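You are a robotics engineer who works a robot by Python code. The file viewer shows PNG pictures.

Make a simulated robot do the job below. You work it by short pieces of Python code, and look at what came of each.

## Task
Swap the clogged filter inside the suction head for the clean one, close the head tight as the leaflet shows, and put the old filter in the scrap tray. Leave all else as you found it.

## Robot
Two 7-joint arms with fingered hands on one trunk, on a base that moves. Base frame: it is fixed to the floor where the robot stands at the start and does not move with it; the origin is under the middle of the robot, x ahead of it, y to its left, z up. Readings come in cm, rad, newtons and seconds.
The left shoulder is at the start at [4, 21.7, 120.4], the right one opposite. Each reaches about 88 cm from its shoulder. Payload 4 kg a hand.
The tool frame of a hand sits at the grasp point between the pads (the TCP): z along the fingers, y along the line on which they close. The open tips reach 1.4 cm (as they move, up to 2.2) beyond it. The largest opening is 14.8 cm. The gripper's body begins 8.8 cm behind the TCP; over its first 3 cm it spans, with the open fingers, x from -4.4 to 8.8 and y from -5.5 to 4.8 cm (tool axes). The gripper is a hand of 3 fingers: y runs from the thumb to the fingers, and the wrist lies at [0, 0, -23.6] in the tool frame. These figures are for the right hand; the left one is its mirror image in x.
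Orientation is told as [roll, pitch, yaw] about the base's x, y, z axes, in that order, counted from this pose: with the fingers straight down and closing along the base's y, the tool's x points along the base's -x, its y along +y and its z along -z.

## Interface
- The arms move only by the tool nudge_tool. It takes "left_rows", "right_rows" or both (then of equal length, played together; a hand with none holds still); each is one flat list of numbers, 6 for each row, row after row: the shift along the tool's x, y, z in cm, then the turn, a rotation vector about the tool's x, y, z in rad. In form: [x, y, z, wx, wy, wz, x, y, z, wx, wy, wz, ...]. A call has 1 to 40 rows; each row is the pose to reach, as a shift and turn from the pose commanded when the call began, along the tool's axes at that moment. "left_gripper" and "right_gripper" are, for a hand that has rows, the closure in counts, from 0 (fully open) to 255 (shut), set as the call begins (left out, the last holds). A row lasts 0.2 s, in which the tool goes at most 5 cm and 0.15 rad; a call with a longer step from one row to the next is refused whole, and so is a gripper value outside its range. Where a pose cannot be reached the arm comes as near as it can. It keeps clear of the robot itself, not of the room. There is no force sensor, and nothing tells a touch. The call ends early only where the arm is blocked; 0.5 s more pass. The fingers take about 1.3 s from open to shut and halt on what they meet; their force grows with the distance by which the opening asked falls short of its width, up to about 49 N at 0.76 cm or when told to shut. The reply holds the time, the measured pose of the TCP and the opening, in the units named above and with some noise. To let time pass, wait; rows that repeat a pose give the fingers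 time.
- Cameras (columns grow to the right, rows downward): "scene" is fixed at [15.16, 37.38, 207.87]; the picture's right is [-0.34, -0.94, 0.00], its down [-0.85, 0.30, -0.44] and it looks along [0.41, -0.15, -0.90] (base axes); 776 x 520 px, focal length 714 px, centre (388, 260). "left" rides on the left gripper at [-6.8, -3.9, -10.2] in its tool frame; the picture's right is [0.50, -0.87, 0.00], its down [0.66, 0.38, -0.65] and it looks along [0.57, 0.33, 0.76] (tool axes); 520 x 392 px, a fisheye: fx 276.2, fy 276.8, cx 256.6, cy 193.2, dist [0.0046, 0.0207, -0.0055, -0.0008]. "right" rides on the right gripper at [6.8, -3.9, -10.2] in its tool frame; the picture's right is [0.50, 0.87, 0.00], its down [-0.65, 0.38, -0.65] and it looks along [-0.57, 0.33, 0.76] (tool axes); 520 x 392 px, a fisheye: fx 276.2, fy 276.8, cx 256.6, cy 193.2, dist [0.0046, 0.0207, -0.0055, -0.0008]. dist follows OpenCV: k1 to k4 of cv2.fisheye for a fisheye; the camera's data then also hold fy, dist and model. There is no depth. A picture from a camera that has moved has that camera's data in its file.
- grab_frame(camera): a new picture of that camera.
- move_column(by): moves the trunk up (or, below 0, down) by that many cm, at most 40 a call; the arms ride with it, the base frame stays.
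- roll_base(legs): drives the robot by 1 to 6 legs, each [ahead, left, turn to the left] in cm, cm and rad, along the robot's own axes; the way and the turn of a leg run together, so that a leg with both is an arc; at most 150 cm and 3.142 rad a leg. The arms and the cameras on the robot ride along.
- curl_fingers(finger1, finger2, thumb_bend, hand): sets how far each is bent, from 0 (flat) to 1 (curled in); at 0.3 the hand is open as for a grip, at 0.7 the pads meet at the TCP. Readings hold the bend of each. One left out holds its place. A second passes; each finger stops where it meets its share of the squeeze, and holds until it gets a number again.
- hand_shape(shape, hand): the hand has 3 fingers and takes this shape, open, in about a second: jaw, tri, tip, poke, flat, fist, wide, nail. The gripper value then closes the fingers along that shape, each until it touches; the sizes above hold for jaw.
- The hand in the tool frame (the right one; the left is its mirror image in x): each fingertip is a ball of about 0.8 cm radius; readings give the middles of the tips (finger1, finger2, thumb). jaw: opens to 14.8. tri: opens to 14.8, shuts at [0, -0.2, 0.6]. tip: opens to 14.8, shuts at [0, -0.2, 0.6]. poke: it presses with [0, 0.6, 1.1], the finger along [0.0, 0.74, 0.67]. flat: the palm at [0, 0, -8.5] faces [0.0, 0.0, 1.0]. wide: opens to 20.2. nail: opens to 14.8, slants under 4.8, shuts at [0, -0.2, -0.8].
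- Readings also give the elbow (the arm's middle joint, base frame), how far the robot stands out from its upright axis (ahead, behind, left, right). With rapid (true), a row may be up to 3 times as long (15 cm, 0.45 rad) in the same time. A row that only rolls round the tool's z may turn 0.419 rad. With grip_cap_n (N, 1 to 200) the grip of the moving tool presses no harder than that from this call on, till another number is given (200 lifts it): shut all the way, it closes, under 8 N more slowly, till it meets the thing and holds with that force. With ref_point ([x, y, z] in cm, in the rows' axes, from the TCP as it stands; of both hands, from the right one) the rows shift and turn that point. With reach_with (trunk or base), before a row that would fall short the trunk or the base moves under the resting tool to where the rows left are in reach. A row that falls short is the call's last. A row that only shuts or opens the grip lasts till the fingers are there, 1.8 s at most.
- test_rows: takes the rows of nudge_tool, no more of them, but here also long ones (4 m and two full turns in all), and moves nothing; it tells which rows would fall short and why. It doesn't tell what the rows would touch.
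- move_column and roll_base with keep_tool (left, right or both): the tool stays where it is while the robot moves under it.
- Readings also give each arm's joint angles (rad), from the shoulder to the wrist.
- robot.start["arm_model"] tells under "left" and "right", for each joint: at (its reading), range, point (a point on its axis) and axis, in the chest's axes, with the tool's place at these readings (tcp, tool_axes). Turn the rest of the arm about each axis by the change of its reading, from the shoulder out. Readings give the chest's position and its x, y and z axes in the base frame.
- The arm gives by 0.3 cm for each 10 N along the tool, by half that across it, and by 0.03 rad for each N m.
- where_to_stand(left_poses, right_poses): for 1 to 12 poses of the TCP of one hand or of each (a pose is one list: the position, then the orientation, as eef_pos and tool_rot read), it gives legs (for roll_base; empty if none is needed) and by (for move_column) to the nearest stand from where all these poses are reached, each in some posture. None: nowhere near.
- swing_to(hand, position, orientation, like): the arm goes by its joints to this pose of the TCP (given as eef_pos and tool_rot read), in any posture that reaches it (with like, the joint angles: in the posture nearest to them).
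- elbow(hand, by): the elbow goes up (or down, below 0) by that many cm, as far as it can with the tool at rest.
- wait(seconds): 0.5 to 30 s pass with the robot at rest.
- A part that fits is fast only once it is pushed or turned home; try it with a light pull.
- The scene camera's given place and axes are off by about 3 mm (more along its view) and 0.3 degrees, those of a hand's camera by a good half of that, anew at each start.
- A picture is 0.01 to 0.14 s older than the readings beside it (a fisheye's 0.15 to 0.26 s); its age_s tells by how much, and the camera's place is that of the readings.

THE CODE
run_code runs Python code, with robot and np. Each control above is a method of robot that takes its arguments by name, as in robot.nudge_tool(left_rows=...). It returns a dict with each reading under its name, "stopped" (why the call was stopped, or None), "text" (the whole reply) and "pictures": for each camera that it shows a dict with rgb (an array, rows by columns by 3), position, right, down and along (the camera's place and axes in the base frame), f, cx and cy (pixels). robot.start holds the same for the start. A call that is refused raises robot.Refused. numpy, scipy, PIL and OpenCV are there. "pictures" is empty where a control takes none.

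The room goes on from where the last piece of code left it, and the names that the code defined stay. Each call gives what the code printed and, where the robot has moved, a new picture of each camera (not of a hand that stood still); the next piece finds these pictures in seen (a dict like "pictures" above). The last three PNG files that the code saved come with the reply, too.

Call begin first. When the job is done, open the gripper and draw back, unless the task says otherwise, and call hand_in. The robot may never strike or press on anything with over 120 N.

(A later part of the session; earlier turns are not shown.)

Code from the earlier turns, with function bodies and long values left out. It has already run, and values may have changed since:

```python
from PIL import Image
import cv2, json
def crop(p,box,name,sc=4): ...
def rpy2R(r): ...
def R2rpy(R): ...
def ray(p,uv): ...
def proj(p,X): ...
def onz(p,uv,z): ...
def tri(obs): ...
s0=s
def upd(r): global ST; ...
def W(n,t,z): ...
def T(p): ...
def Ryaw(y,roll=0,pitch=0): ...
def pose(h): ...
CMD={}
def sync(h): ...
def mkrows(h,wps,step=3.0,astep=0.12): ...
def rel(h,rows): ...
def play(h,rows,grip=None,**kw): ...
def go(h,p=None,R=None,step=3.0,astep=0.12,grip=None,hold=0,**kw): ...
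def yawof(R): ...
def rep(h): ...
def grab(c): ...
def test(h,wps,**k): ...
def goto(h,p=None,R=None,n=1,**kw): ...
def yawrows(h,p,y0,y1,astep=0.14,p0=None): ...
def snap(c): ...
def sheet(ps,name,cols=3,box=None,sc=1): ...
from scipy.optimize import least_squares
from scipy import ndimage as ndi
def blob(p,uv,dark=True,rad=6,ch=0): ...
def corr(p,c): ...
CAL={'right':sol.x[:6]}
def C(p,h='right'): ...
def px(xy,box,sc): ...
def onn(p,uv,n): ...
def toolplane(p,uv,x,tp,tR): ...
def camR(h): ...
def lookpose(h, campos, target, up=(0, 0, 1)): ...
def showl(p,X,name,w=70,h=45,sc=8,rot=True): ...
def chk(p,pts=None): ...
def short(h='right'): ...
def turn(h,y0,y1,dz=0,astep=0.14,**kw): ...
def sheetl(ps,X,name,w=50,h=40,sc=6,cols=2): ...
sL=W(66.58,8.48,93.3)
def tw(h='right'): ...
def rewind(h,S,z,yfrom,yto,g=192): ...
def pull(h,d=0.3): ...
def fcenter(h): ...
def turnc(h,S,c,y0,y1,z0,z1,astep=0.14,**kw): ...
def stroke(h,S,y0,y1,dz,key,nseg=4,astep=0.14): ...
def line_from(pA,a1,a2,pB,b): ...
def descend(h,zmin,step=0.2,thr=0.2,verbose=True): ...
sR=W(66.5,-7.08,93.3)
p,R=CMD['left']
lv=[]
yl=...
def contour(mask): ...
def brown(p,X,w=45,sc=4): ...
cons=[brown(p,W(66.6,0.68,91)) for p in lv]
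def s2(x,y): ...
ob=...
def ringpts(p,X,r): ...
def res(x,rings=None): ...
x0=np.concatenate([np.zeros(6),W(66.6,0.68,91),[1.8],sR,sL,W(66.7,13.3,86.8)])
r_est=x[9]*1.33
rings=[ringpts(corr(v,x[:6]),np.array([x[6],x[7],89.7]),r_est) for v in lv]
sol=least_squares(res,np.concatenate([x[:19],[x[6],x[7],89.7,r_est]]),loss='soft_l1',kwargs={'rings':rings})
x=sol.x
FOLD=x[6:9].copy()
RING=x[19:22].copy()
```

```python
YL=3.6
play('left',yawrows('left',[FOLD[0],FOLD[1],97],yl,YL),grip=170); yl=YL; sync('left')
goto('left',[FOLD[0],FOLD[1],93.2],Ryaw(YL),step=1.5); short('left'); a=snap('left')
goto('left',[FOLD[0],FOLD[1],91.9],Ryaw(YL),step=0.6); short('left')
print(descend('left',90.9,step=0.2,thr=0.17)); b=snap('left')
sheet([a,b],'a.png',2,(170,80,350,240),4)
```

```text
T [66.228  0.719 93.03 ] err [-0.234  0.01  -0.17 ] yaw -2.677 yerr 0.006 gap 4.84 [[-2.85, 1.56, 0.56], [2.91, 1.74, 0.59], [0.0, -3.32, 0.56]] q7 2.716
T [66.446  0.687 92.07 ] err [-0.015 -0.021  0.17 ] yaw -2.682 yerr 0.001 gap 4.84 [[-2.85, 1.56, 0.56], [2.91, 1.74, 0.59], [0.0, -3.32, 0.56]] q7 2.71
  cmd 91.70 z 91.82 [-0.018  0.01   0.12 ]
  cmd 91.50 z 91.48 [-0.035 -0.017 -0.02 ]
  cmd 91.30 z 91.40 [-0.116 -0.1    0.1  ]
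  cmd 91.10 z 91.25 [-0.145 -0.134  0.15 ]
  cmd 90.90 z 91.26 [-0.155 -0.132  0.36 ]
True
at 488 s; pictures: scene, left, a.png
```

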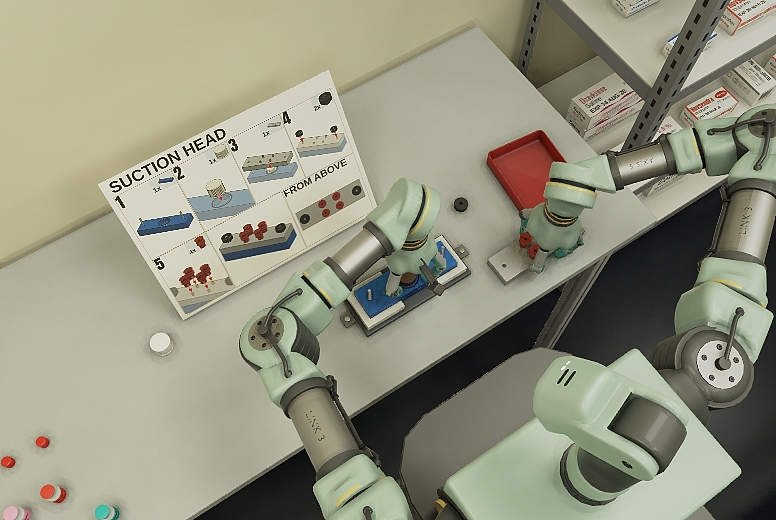

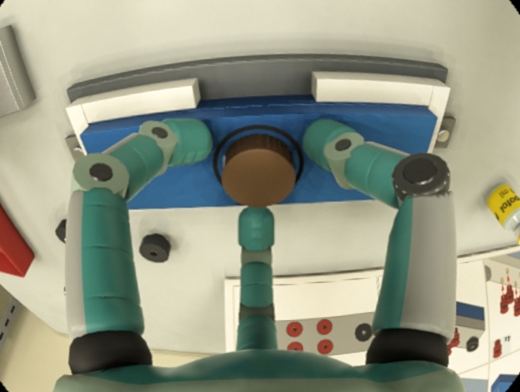

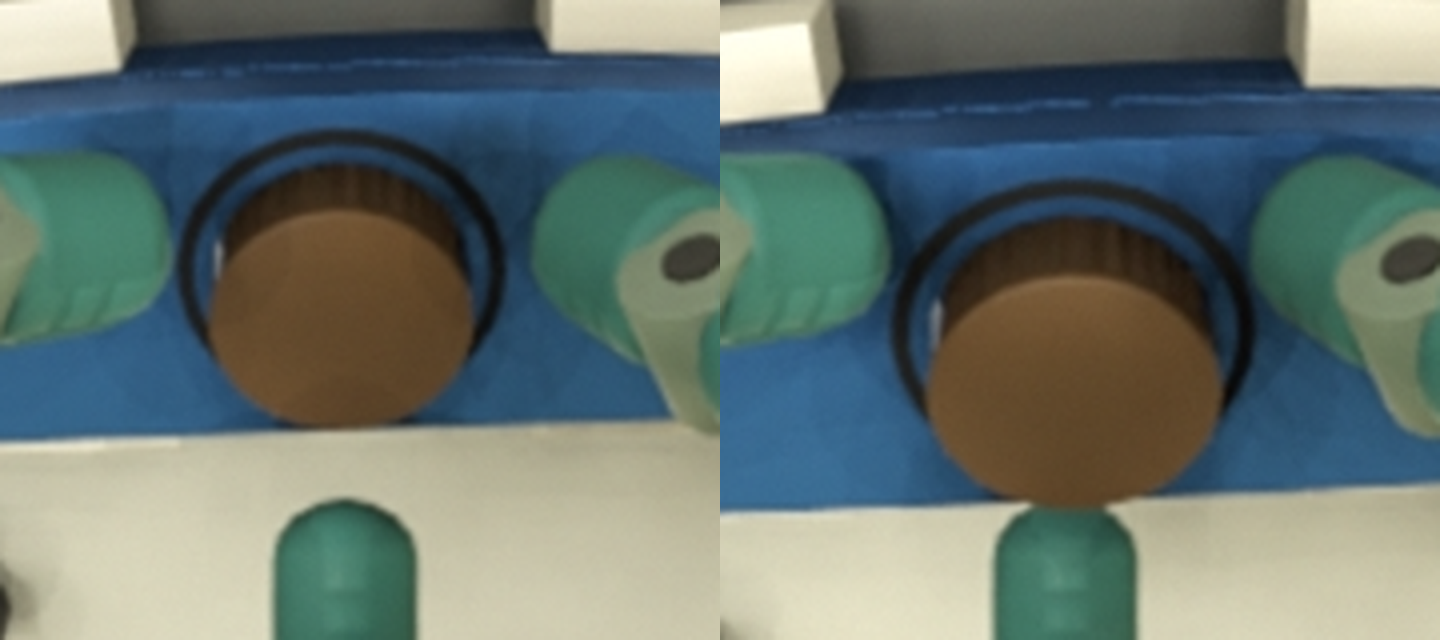

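```python
go('left',CMD['left'][0]+W(0.08,0.06,0.42)); short('left')
go('left',grip=255,hold=3,grip_cap_n=8); short('left'); print(tw('left'),fcenter('left'))
fa=snap('left'); FG=(pose('left'),CMD['left'])
ps=[fa]
for dz in (0.5,0.7,1.0):
    go('left',CMD['left'][0]+[0,0,dz],step=0.2); short('left'); ps.append(snap('left'))
sheet(ps,'a.png',2,(170,70,350,240),4)
```

```text
T [66.43   0.876 91.32 ] err [-0.112  0.108  0.   ] yaw -2.682 yerr 0.001 gap 4.91 [[-2.91, 1.64, 0.71], [2.91, 1.74, 0.59], [0.0, -3.32, 0.56]] q7 2.709
T [66.442  0.884 91.28 ] err [-0.1    0.115 -0.04 ] yaw -2.682 yerr 0.001 gap 3.19 [[-2.1, 1.26, 0.56], [1.97, 1.23, 0.52], [0.02, -2.21, 0.53]] q7 2.71
[ 0.041 -0.08  -0.02 ] [-0.073  0.116  0.   ]
T [66.528  0.771 91.89 ] err [-0.014  0.002  0.07 ] yaw -2.684 yerr -0.001 gap 3.11 [[-2.1, 1.26, 0.56], [1.97, 1.23, 0.52], [0.08, -2.2, 0.61]] q7 2.707
T [66.479  0.823 92.6  ] err [-0.063  0.055  0.08 ] yaw -2.682 yerr 0.001 gap 3.16 [[-2.01, 1.23, 0.65], [1.97, 1.23, 0.52], [0.08, -2.2, 0.61]] q7 2.709
T [66.283  0.778 93.5  ] err [-0.259  0.009 -0.02 ] yaw -2.682 yerr 0.001 gap 3.1 [[-2.01, 1.23, 0.65], [1.97, 1.23, 0.52], [0.0, -2.2, 0.44]] q7 2.709
at 496 s; pictures: scene, left, a.png
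```

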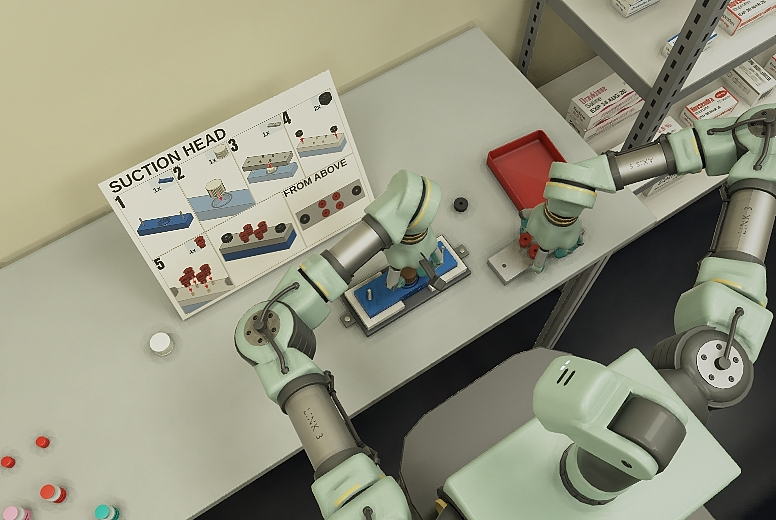

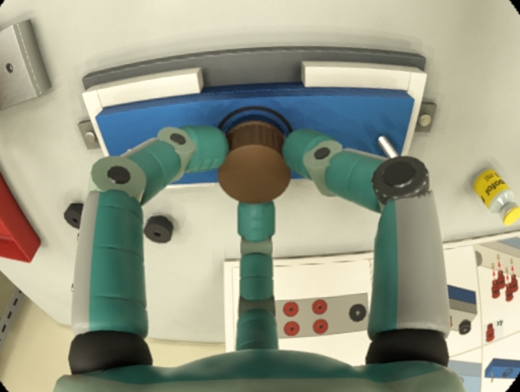

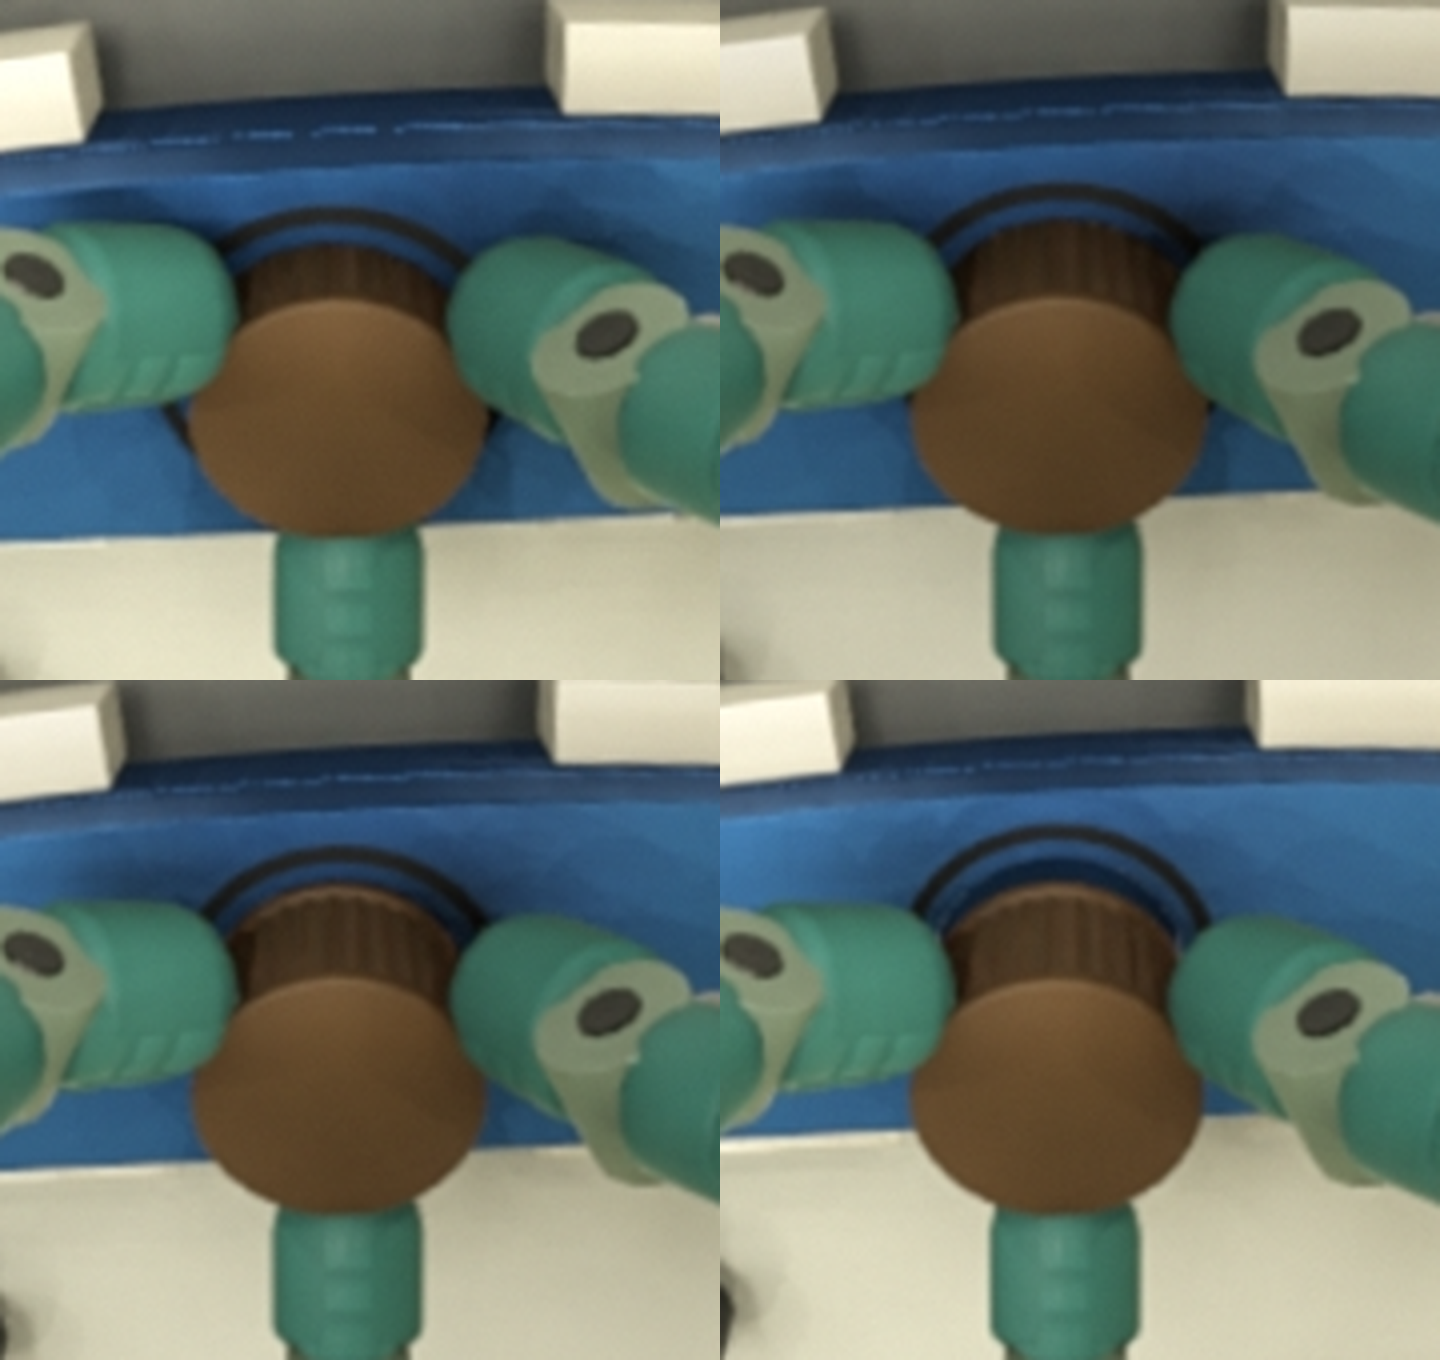

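```python
go('left',CMD['left'][0]+[0,0,4],step=1); sync('left')
go('left',W(76.5,3,97.5),step=2); e1=snap('left')
goto('left',W(76.5,3,89.8),step=1.5); short('left'); a=snap('left')
print(descend('left',88.0,step=0.2,thr=0.15)); short('left'); b=snap('left')
sheet([a,b],'a.png',2,(170,70,350,240),4)
```

```text
T [76.508  3.07  89.81 ] err [0.008 0.07  0.01 ] yaw -2.684 yerr 0.000 gap 3.13 [[-2.01, 1.32, 0.45], [1.97, 1.23, 0.52], [0.0, -2.2, 0.44]] q7 2.417
  cmd 89.60 z 89.44 [-0.051 -0.091 -0.16 ]
  cmd 89.40 z 89.41 [-0.049 -0.04   0.01 ]
  cmd 89.20 z 89.13 [ 0.024  0.138 -0.07 ]
  cmd 89.00 z 89.06 [-0.039  0.091  0.06 ]
  cmd 88.80 z 88.75 [-0.059 -0.037 -0.05 ]
  cmd 88.60 z 88.76 [-0.066  0.149  0.16 ]
True
T [76.434  3.149 88.76 ] err [-0.066  0.149  0.16 ] yaw -2.684 yerr 0.000 gap 3.21 [[-2.2, 1.24, 0.49], [1.97, 1.23, 0.52], [0.0, -2.2, 0.44]] q7 2.424
at 509 s; pictures: scene, left, a.png
```

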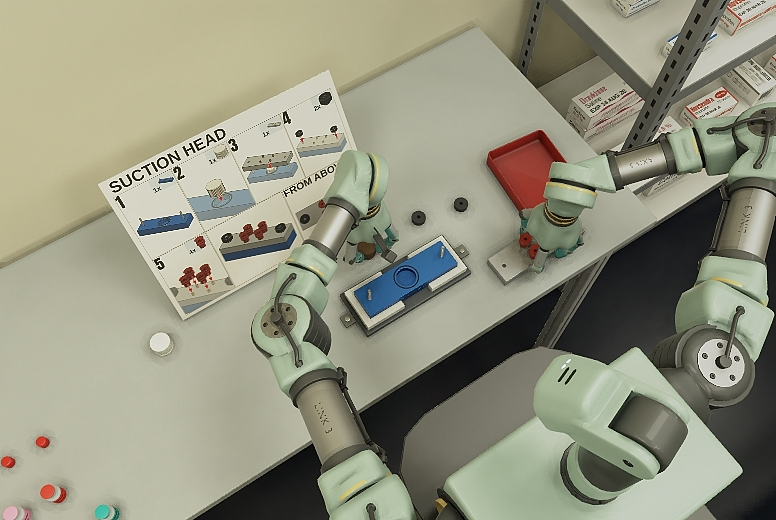

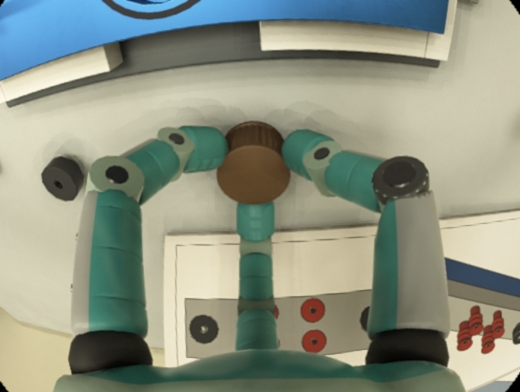

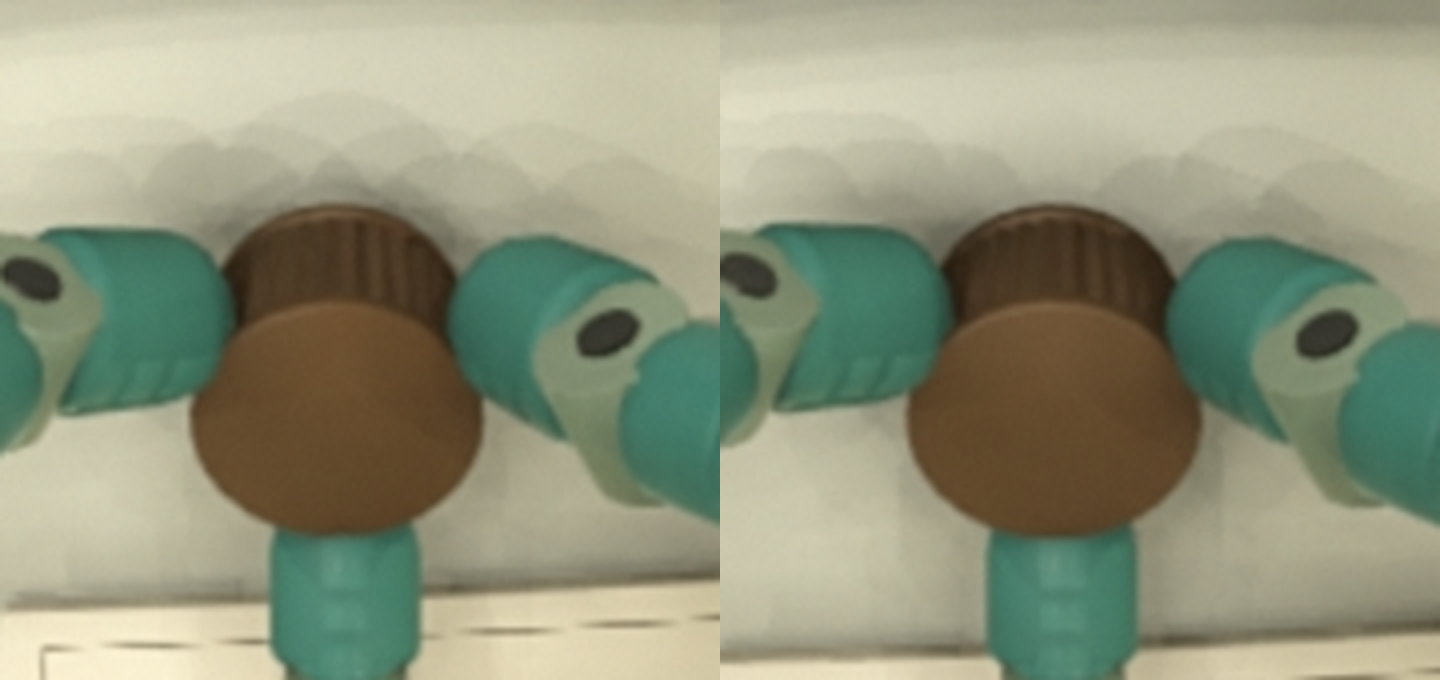

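```python
go('left',CMD['left'][0]+[0,0,0.15]); go('left',grip=168,hold=2); OLD=pose('left')[0].copy()
go('left',CMD['left'][0]+[0,0,3],step=1); go('left',W(76.5,3,98)); sync('left')
goto('left',[RING[0],RING[1],96.5],Ryaw(YL)); seat=snap('left'); crop(seat,(180,50,340,190),'a.png',6)
FN=onz(s0,(160,342),88.4); print(T(FN))
print(test('left',[(W(68,20,100),Ryaw(YL)),(W(76,43,100),Ryaw(YL)),([FN[0],FN[1],96],Ryaw(YL)),([FN[0],FN[1],88.8],Ryaw(YL))]))
play('left',mkrows('left',[(W(66.5,0.7,100),Ryaw(YL)),(W(68,20,100),Ryaw(YL)),(W(76,43,99),Ryaw(YL))])); sync('left'); rep('left'); f1=snap('left')
```

```text
[80.628 43.486 88.4  ]
every row is in reach
left fingertips at the last pose, as now bent (base frame): [[67.3, 57.9, 87.9], [71.7, 61.5, 87.9], [66.4, 63.6, 87.9]]
left T [76.293 43.018 98.6  ] err [0. 0. 0.] rerr [0. 0. 0.] yaw -2.683 gap 5.11 bend [0.56, 0.56, 0.56] 
   q [1.506, 0.836, -1.422, 1.379, -2.309, 2.033, 1.885] elb [ 50.553  54.775 120.4  ] t 520.7
at 521 s; pictures: scene, left, a.png
```

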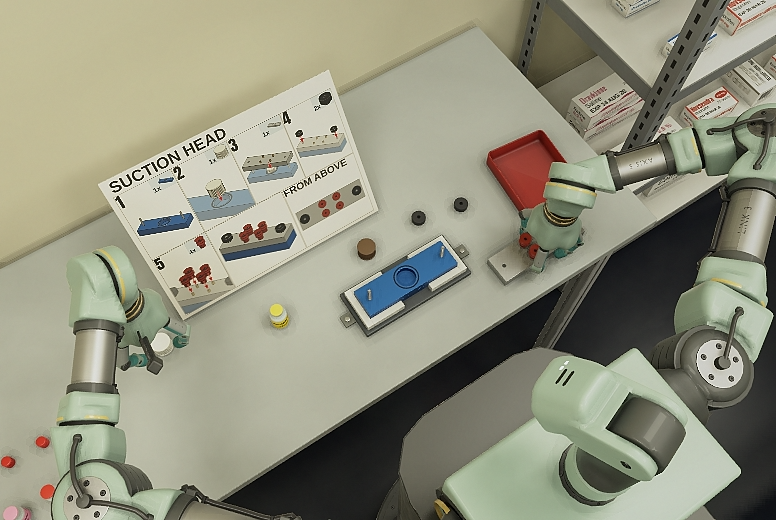

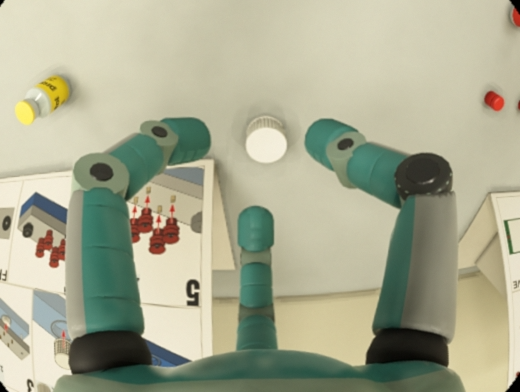

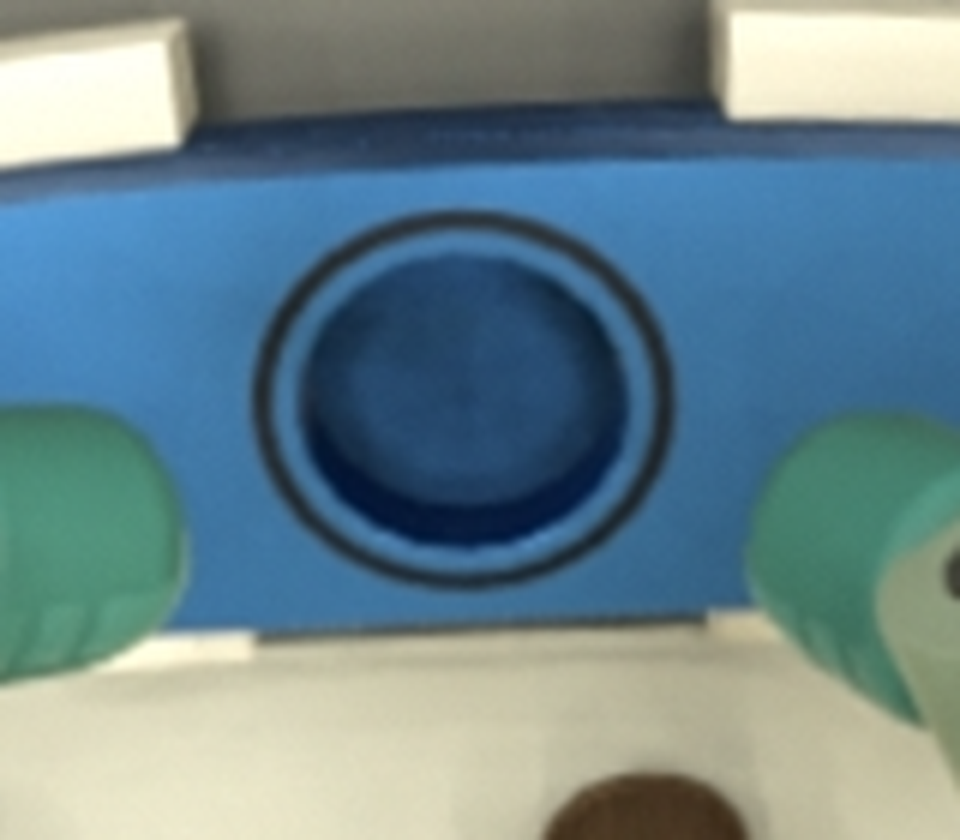

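```python
def circle_edges(p,X,r,dr=0.5,sign=-1,angs=None,ch=None,n=48):
    g=ndi.gaussian_filter((p['rgb'].astype(float).mean(2) if ch is None else p['rgb'][...,ch].astype(float)),0.5); out=[]
    for a in (np.linspace(0,2*np.pi,n,endpoint=False) if angs is None else angs):
        rs=np.linspace(r-dr,r+dr,41); uv=proj(p,X+np.outer(rs,[np.cos(a),np.sin(a),0]))
        v=ndi.map_coordinates(g,[uv[:,1],uv[:,0]],order=3); d=np.gradient(v)*sign; k=d.argmax()
        if 1<k<39: out.append((uv[k],d[k]))
    return out
def fitcircle(p,uvs,z,r=None):
    Q=np.array([onz(p,uv,z) for uv in uvs])[:,:2]
    f=(lambda x:np.linalg.norm(Q-x[:2],axis=1)-x[2]) if r is None else (lambda x:np.linalg.norm(Q-x[:2],axis=1)-r)
    s=least_squares(f,[*Q.mean(0),1.7],loss='cauchy',f_scale=0.04)
    return np.array([s.x[0],s.x[1],z]),s.x[2],np.median(np.abs(s.fun))
p=C(f1,'left'); X=onz(p,(265,146),88.4); print(T(X))
X,r,e=fitcircle(p,[u for u,d in circle_edges(p,X,1.7,0.4)],88.4); print(T(X),r,e)
goto('left',[X[0],X[1],92.5],Ryaw(YL),step=1.5); short('left'); f2=snap('left'); p=C(f2,'left')
X,r,e=fitcircle(p,[u for u,d in circle_edges(p,X,1.7,0.4)],88.4); print(T(X),r,e); FN=X
crop(f2,(180,50,340,190),'a.png',6)
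```

```text
[80.538 43.43  88.4  ]
[80.483 43.509 88.4  ] 1.7710487267120807 0.006967111169968732
T [80.514 43.725 92.42 ] err [ 0.031  0.216 -0.08 ] yaw -2.685 yerr -0.002 gap 5.11 [[-2.96, 1.68, 0.63], [2.78, 1.66, 0.59], [0.01, -3.24, 0.59]] q7 1.806
[80.485 43.632 88.4  ] 1.7617407873421513 0.007977236313802094
at 524 s; pictures: scene, left, a.png
```

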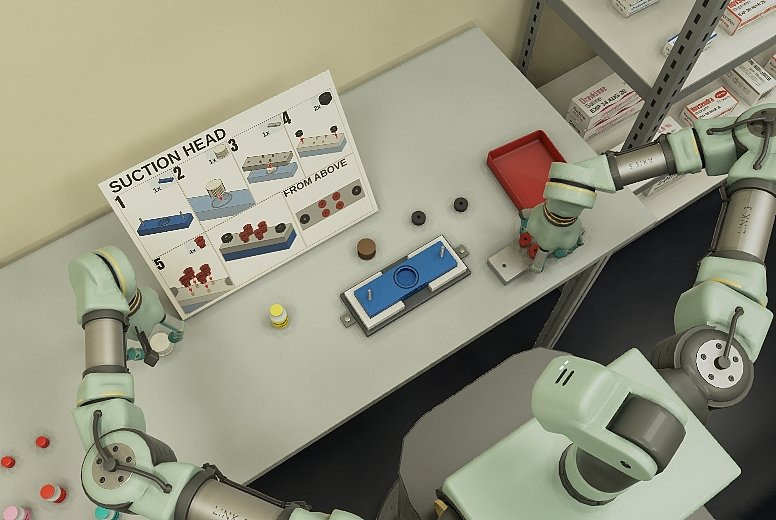

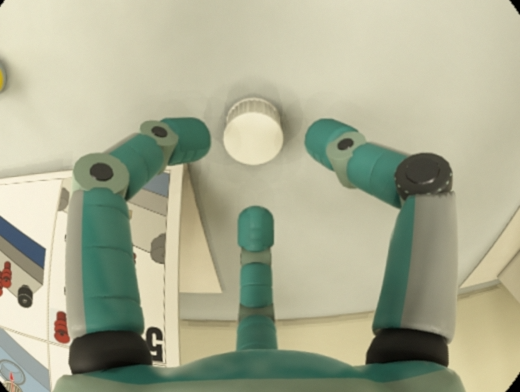

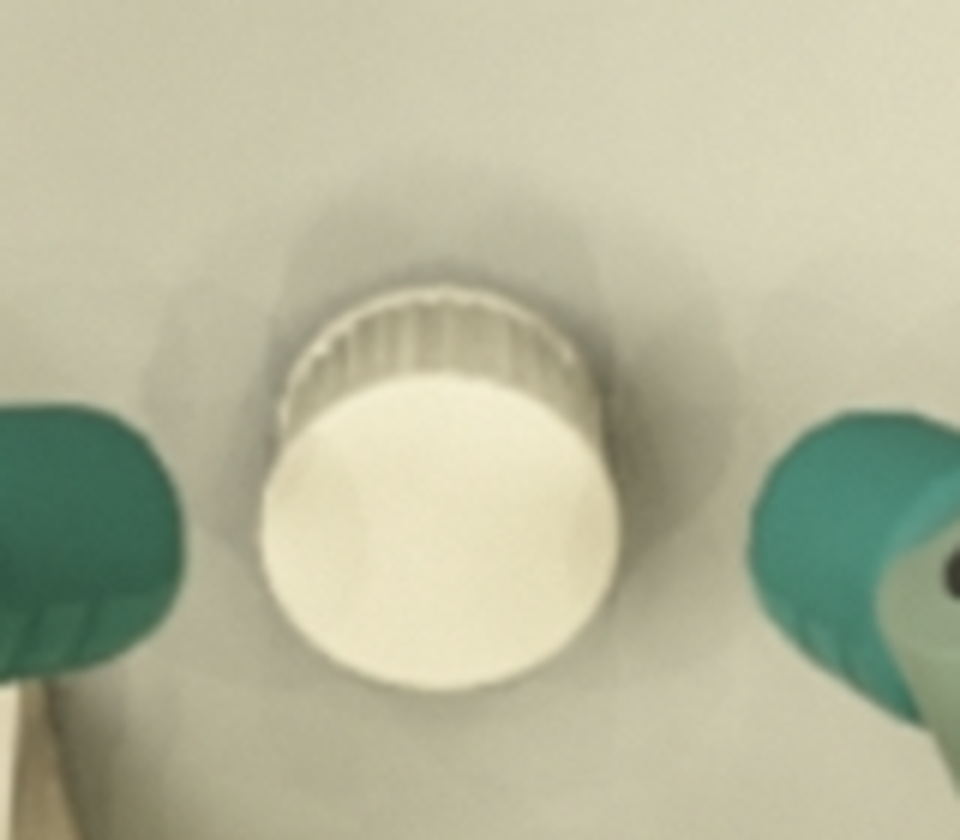

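```python
goto('left',[FN[0],FN[1],88.8],Ryaw(YL),step=1); short('left')
go('left',grip=190,hold=1); go('left',grip=255,hold=3,grip_cap_n=8); short('left'); print(tw('left'),fcenter('left')); a=snap('left')
go('left',CMD['left'][0]+[0,0,2],step=0.5); short('left'); b=snap('left')
sheet([a,b,fa],'a.png',3,(180,90,330,230),3.6)
```

```text
T [80.428 43.622 88.64 ] err [-0.058 -0.01  -0.16 ] yaw -2.683 yerr 0.000 gap 5.11 [[-2.96, 1.68, 0.63], [2.78, 1.66, 0.59], [0.01, -3.24, 0.59]] q7 1.815
T [80.428 43.622 88.65 ] err [-0.058 -0.01  -0.15 ] yaw -2.683 yerr 0.000 gap 3.16 [[-2.06, 1.1, 0.49], [1.98, 1.23, 0.5], [-0.05, -2.24, 0.48]] q7 1.815
[-0.077 -0.075  0.05 ] [-0.005  0.062  0.   ]
T [80.458 43.707 90.7  ] err [-0.027  0.076 -0.1  ] yaw -2.683 yerr 0.000 gap 3.16 [[-2.06, 1.1, 0.49], [1.98, 1.23, 0.5], [-0.05, -2.24, 0.48]] q7 1.806
at 531 s; pictures: scene, left, a.png
```

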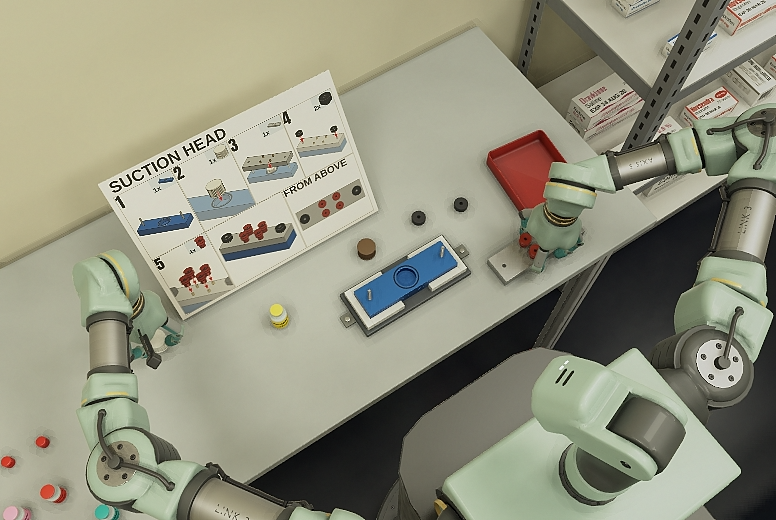

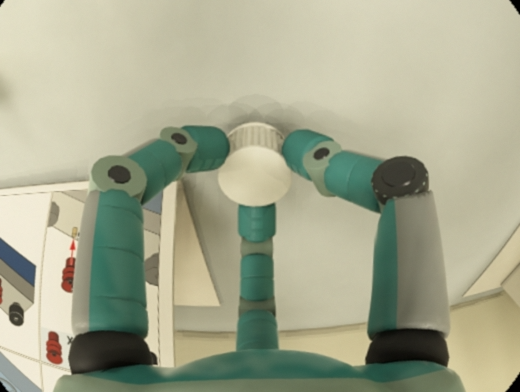

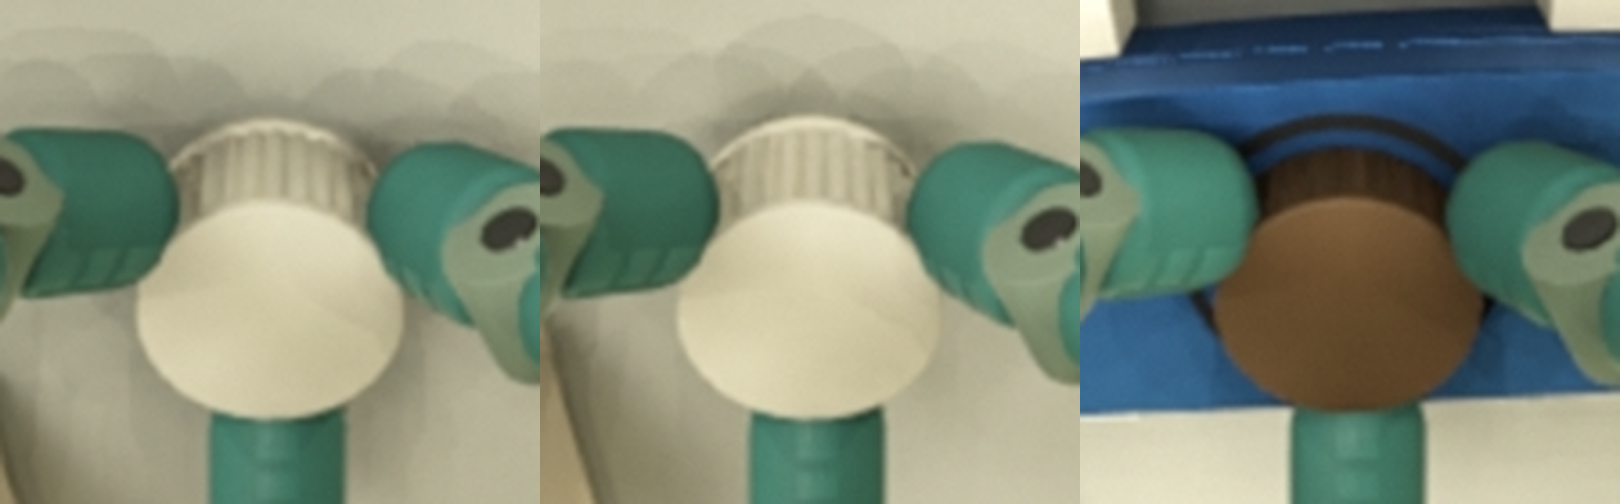

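```python
play('left',mkrows('left',[(W(79,43.5,99),Ryaw(YL)),(W(68,20,99.5),Ryaw(YL)),(W(66.5,0.7,99.5),Ryaw(YL))],step=2)); sync('left')
goto('left',[RING[0],RING[1],96.5],Ryaw(YL),step=1.5); s1=snap('left')
def ringfit(s):
    p=C(s,'left'); pts=ringpts(p,RING,2.25); X,r,e=fitcircle(p,pts,RING[2],2.25); return X,len(pts),e
X,n,e=ringfit(s1); print(T(X),n,e)
goto('left',[RING[0],RING[1],92.9],Ryaw(YL),step=1); short('left'); s2_=snap('left')
X,n,e=ringfit(s2_); print('ring',T(X),n,e)
def overlay(s,h,circles,box,name,sc=8):
    p=C(s,h); im=np.array(Image.fromarray(s['rgb']).crop(box).resize(((box[2]-box[0])*sc,(box[3]-box[1])*sc),Image.BICUBIC))
    for X,r,col in circles:
        a=np.linspace(0,2*np.pi,60); uv=proj(p,X+r*np.stack([np.cos(a),np.sin(a),0*a],1))
        for u,v in (uv-box[:2]+0.5)*sc: cv2.circle(im,(int(u),int(v)),2,col,-1)
    Image.fromarray(im).save(name)
p=C(s2_,'left'); tp=pose('left')[0]
Xt,r,e=fitcircle(p,[u for u,d in circle_edges(p,tp-[0,0,0.25],1.72,0.3)],tp[2]-0.25); print('top',T(Xt),r,e)
Xb=Xt.copy(); Xb[2]=tp[2]-2.55
overlay(s2_,'left',[(X,2.25,(255,255,0)),(X,1.8,(0,255,255)),(Xt,1.72,(255,0,0)),(Xb,1.72,(255,0,255))],(190,90,320,220),'a.png')
```

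```text
[66.5    0.766 89.749] 28 0.012724157368736444
T [66.662  0.512 92.84 ] err [ 0.164 -0.164 -0.06 ] yaw -2.682 yerr 0.001 gap 3.21 [[-2.0, 1.11, 0.47], [2.0, 1.16, 0.55], [-0.05, -2.24, 0.48]] q7 2.744
ring [66.487  0.884 89.749] 14 0.006584687566174363
top [66.69   0.681 92.59 ] 1.7869199439707157 0.011629112991982993
at 543 s; pictures: scene, left, a.png
```

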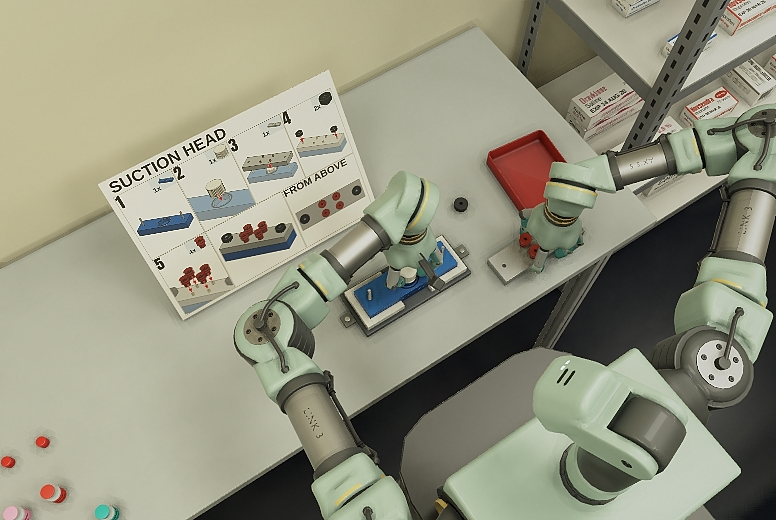

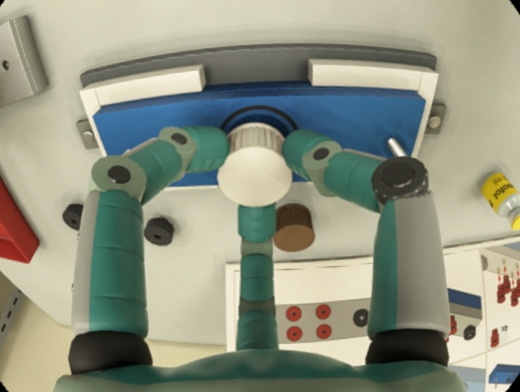

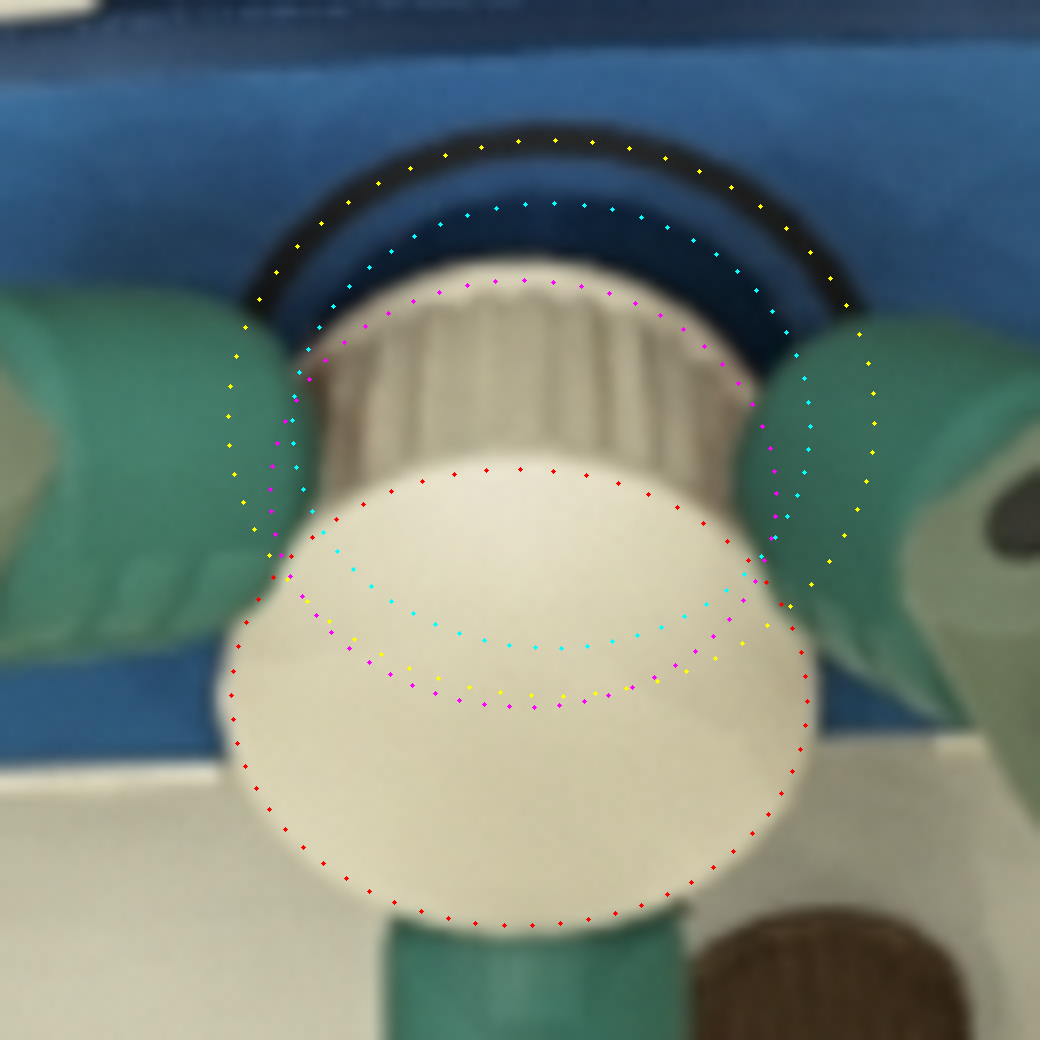

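```python
def filt_off(s,dz,ch=None):
    p=C(s,'left'); tp=s['tcp'][0]
    X,n,e=ringfit(s)
    Xt,r,e2=fitcircle(p,[u for u,d in circle_edges(p,tp-[0,0,dz],1.75,0.3,ch=0)],tp[2]-dz)
    return T(Xt-X)[:2],round(r,3),n
for s_ in ps: print(T(s_['tcp'][0]),filt_off(s_,0.25))
print(filt_off(s2_,0.15))
for i in range(4):
    off,r,n=filt_off(snap('left'),0.15); print(off,r,n)
    if np.abs(off).max()<0.05: break
    go('left',CMD['left'][0]-W(off[0],off[1],0)*0.9,hold=1); short('left')
s3=snap('left'); crop(s3,(190,90,320,220),'a.png',7)
```

```text
[66.442  0.884 91.28 ] (array([-0.641,  2.2  ]), np.float64(1.784), 2)
[66.528  0.771 91.89 ] (array([-0.117, -0.011]), np.float64(1.752), 6)
[66.479  0.823 92.6  ] (array([ 1.166, -1.713]), np.float64(1.684), 2)
[66.283  0.778 93.5  ] (array([ 3.685, -0.614]), np.float64(1.665), 17)
(array([ 0.124, -0.196]), np.float64(1.774), 14)
[ 0.121 -0.208] 1.773 13
T [66.482  0.792 92.92 ] err [ 0.093 -0.071  0.02 ] yaw -2.682 yerr 0.001 gap 3.06 [[-1.88, 1.24, 0.42], [1.92, 1.26, 0.67], [0.04, -2.17, 0.56]] q7 2.747
[-0.036  0.008] 1.744 8
at 545 s; pictures: scene, a.png
```

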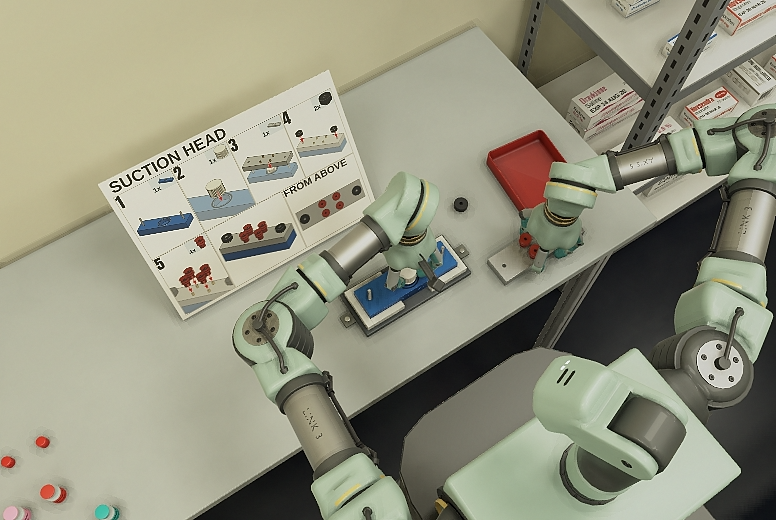

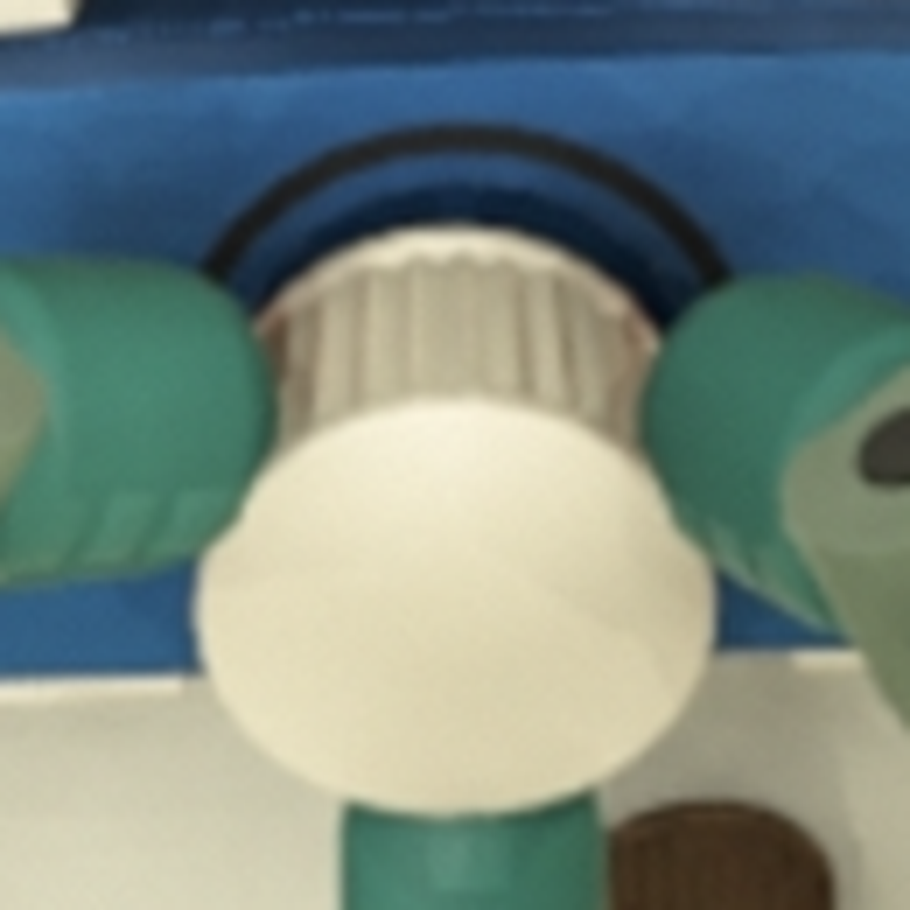

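```python
hit=descend('left',92.05,step=0.2,thr=0.2); print(hit); a=snap('left')
if not hit:
    hit=descend('left',91.0,step=0.2,thr=0.2); print(hit)
short('left'); b=snap('left')
sheet([a,b,fa],'a.png',3,(180,90,330,230),3.6)
```

```text
cmd 92.70 z 92.82 [-0.138  0.036  0.12 ]
  cmd 92.50 z 92.64 [ 0.206 -0.201  0.14 ]
  cmd 92.30 z 92.44 [-0.088 -0.141  0.14 ]
  cmd 92.10 z 92.33 [ 0.074 -0.108  0.23 ]
True
T [66.463  0.755 92.33 ] err [ 0.074 -0.108  0.23 ] yaw -2.682 yerr 0.001 gap 2.99 [[-2.05, 1.21, 0.59], [1.9, 1.15, 0.54], [-0.01, -2.1, 0.5]] q7 2.751
at 548 s; pictures: scene, left, a.png
```

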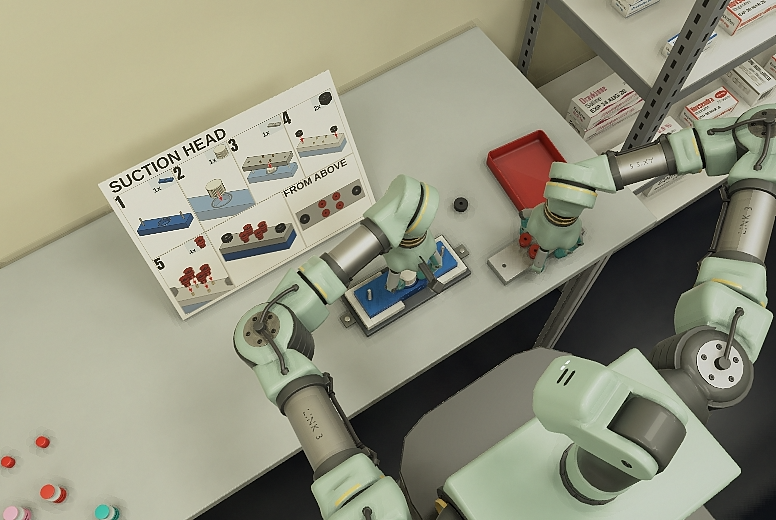

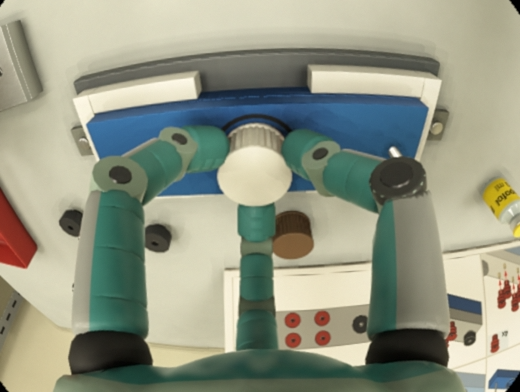

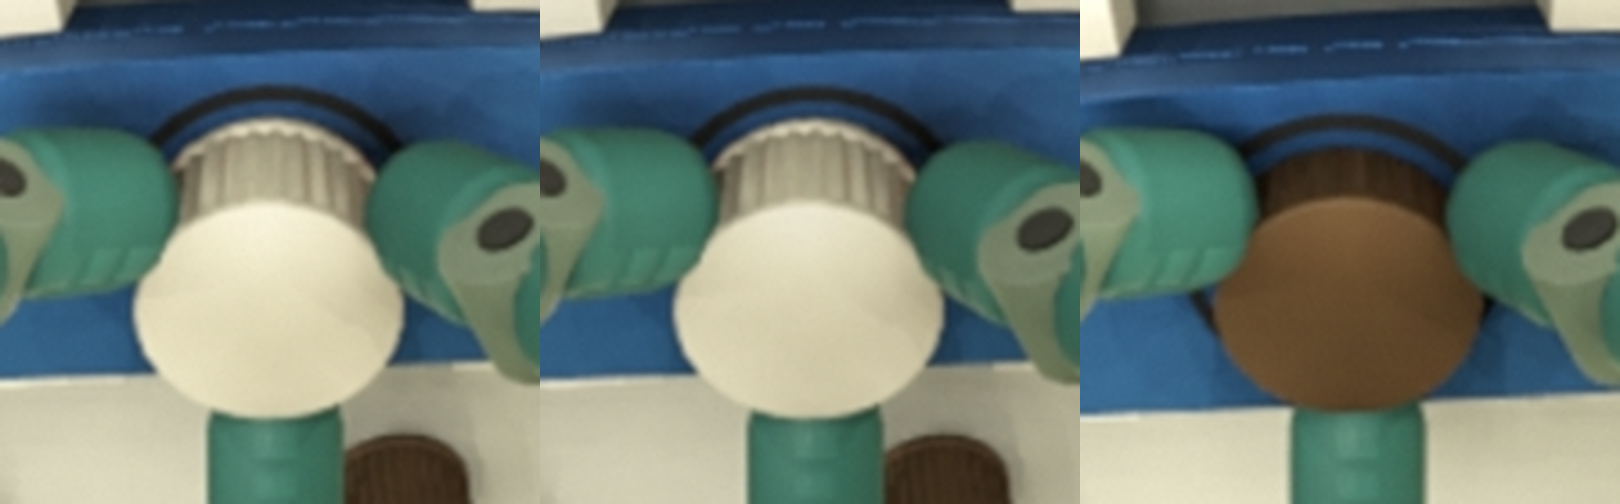

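```python
print(filt_off(b,0.15))
sheet([b,ps[2],ps[1]],'a.png',1,(205,100,305,150),9)
```

```text
(array([-0.22 , -0.037]), np.float64(1.733), 12)
at 548 s; pictures: a.png
```

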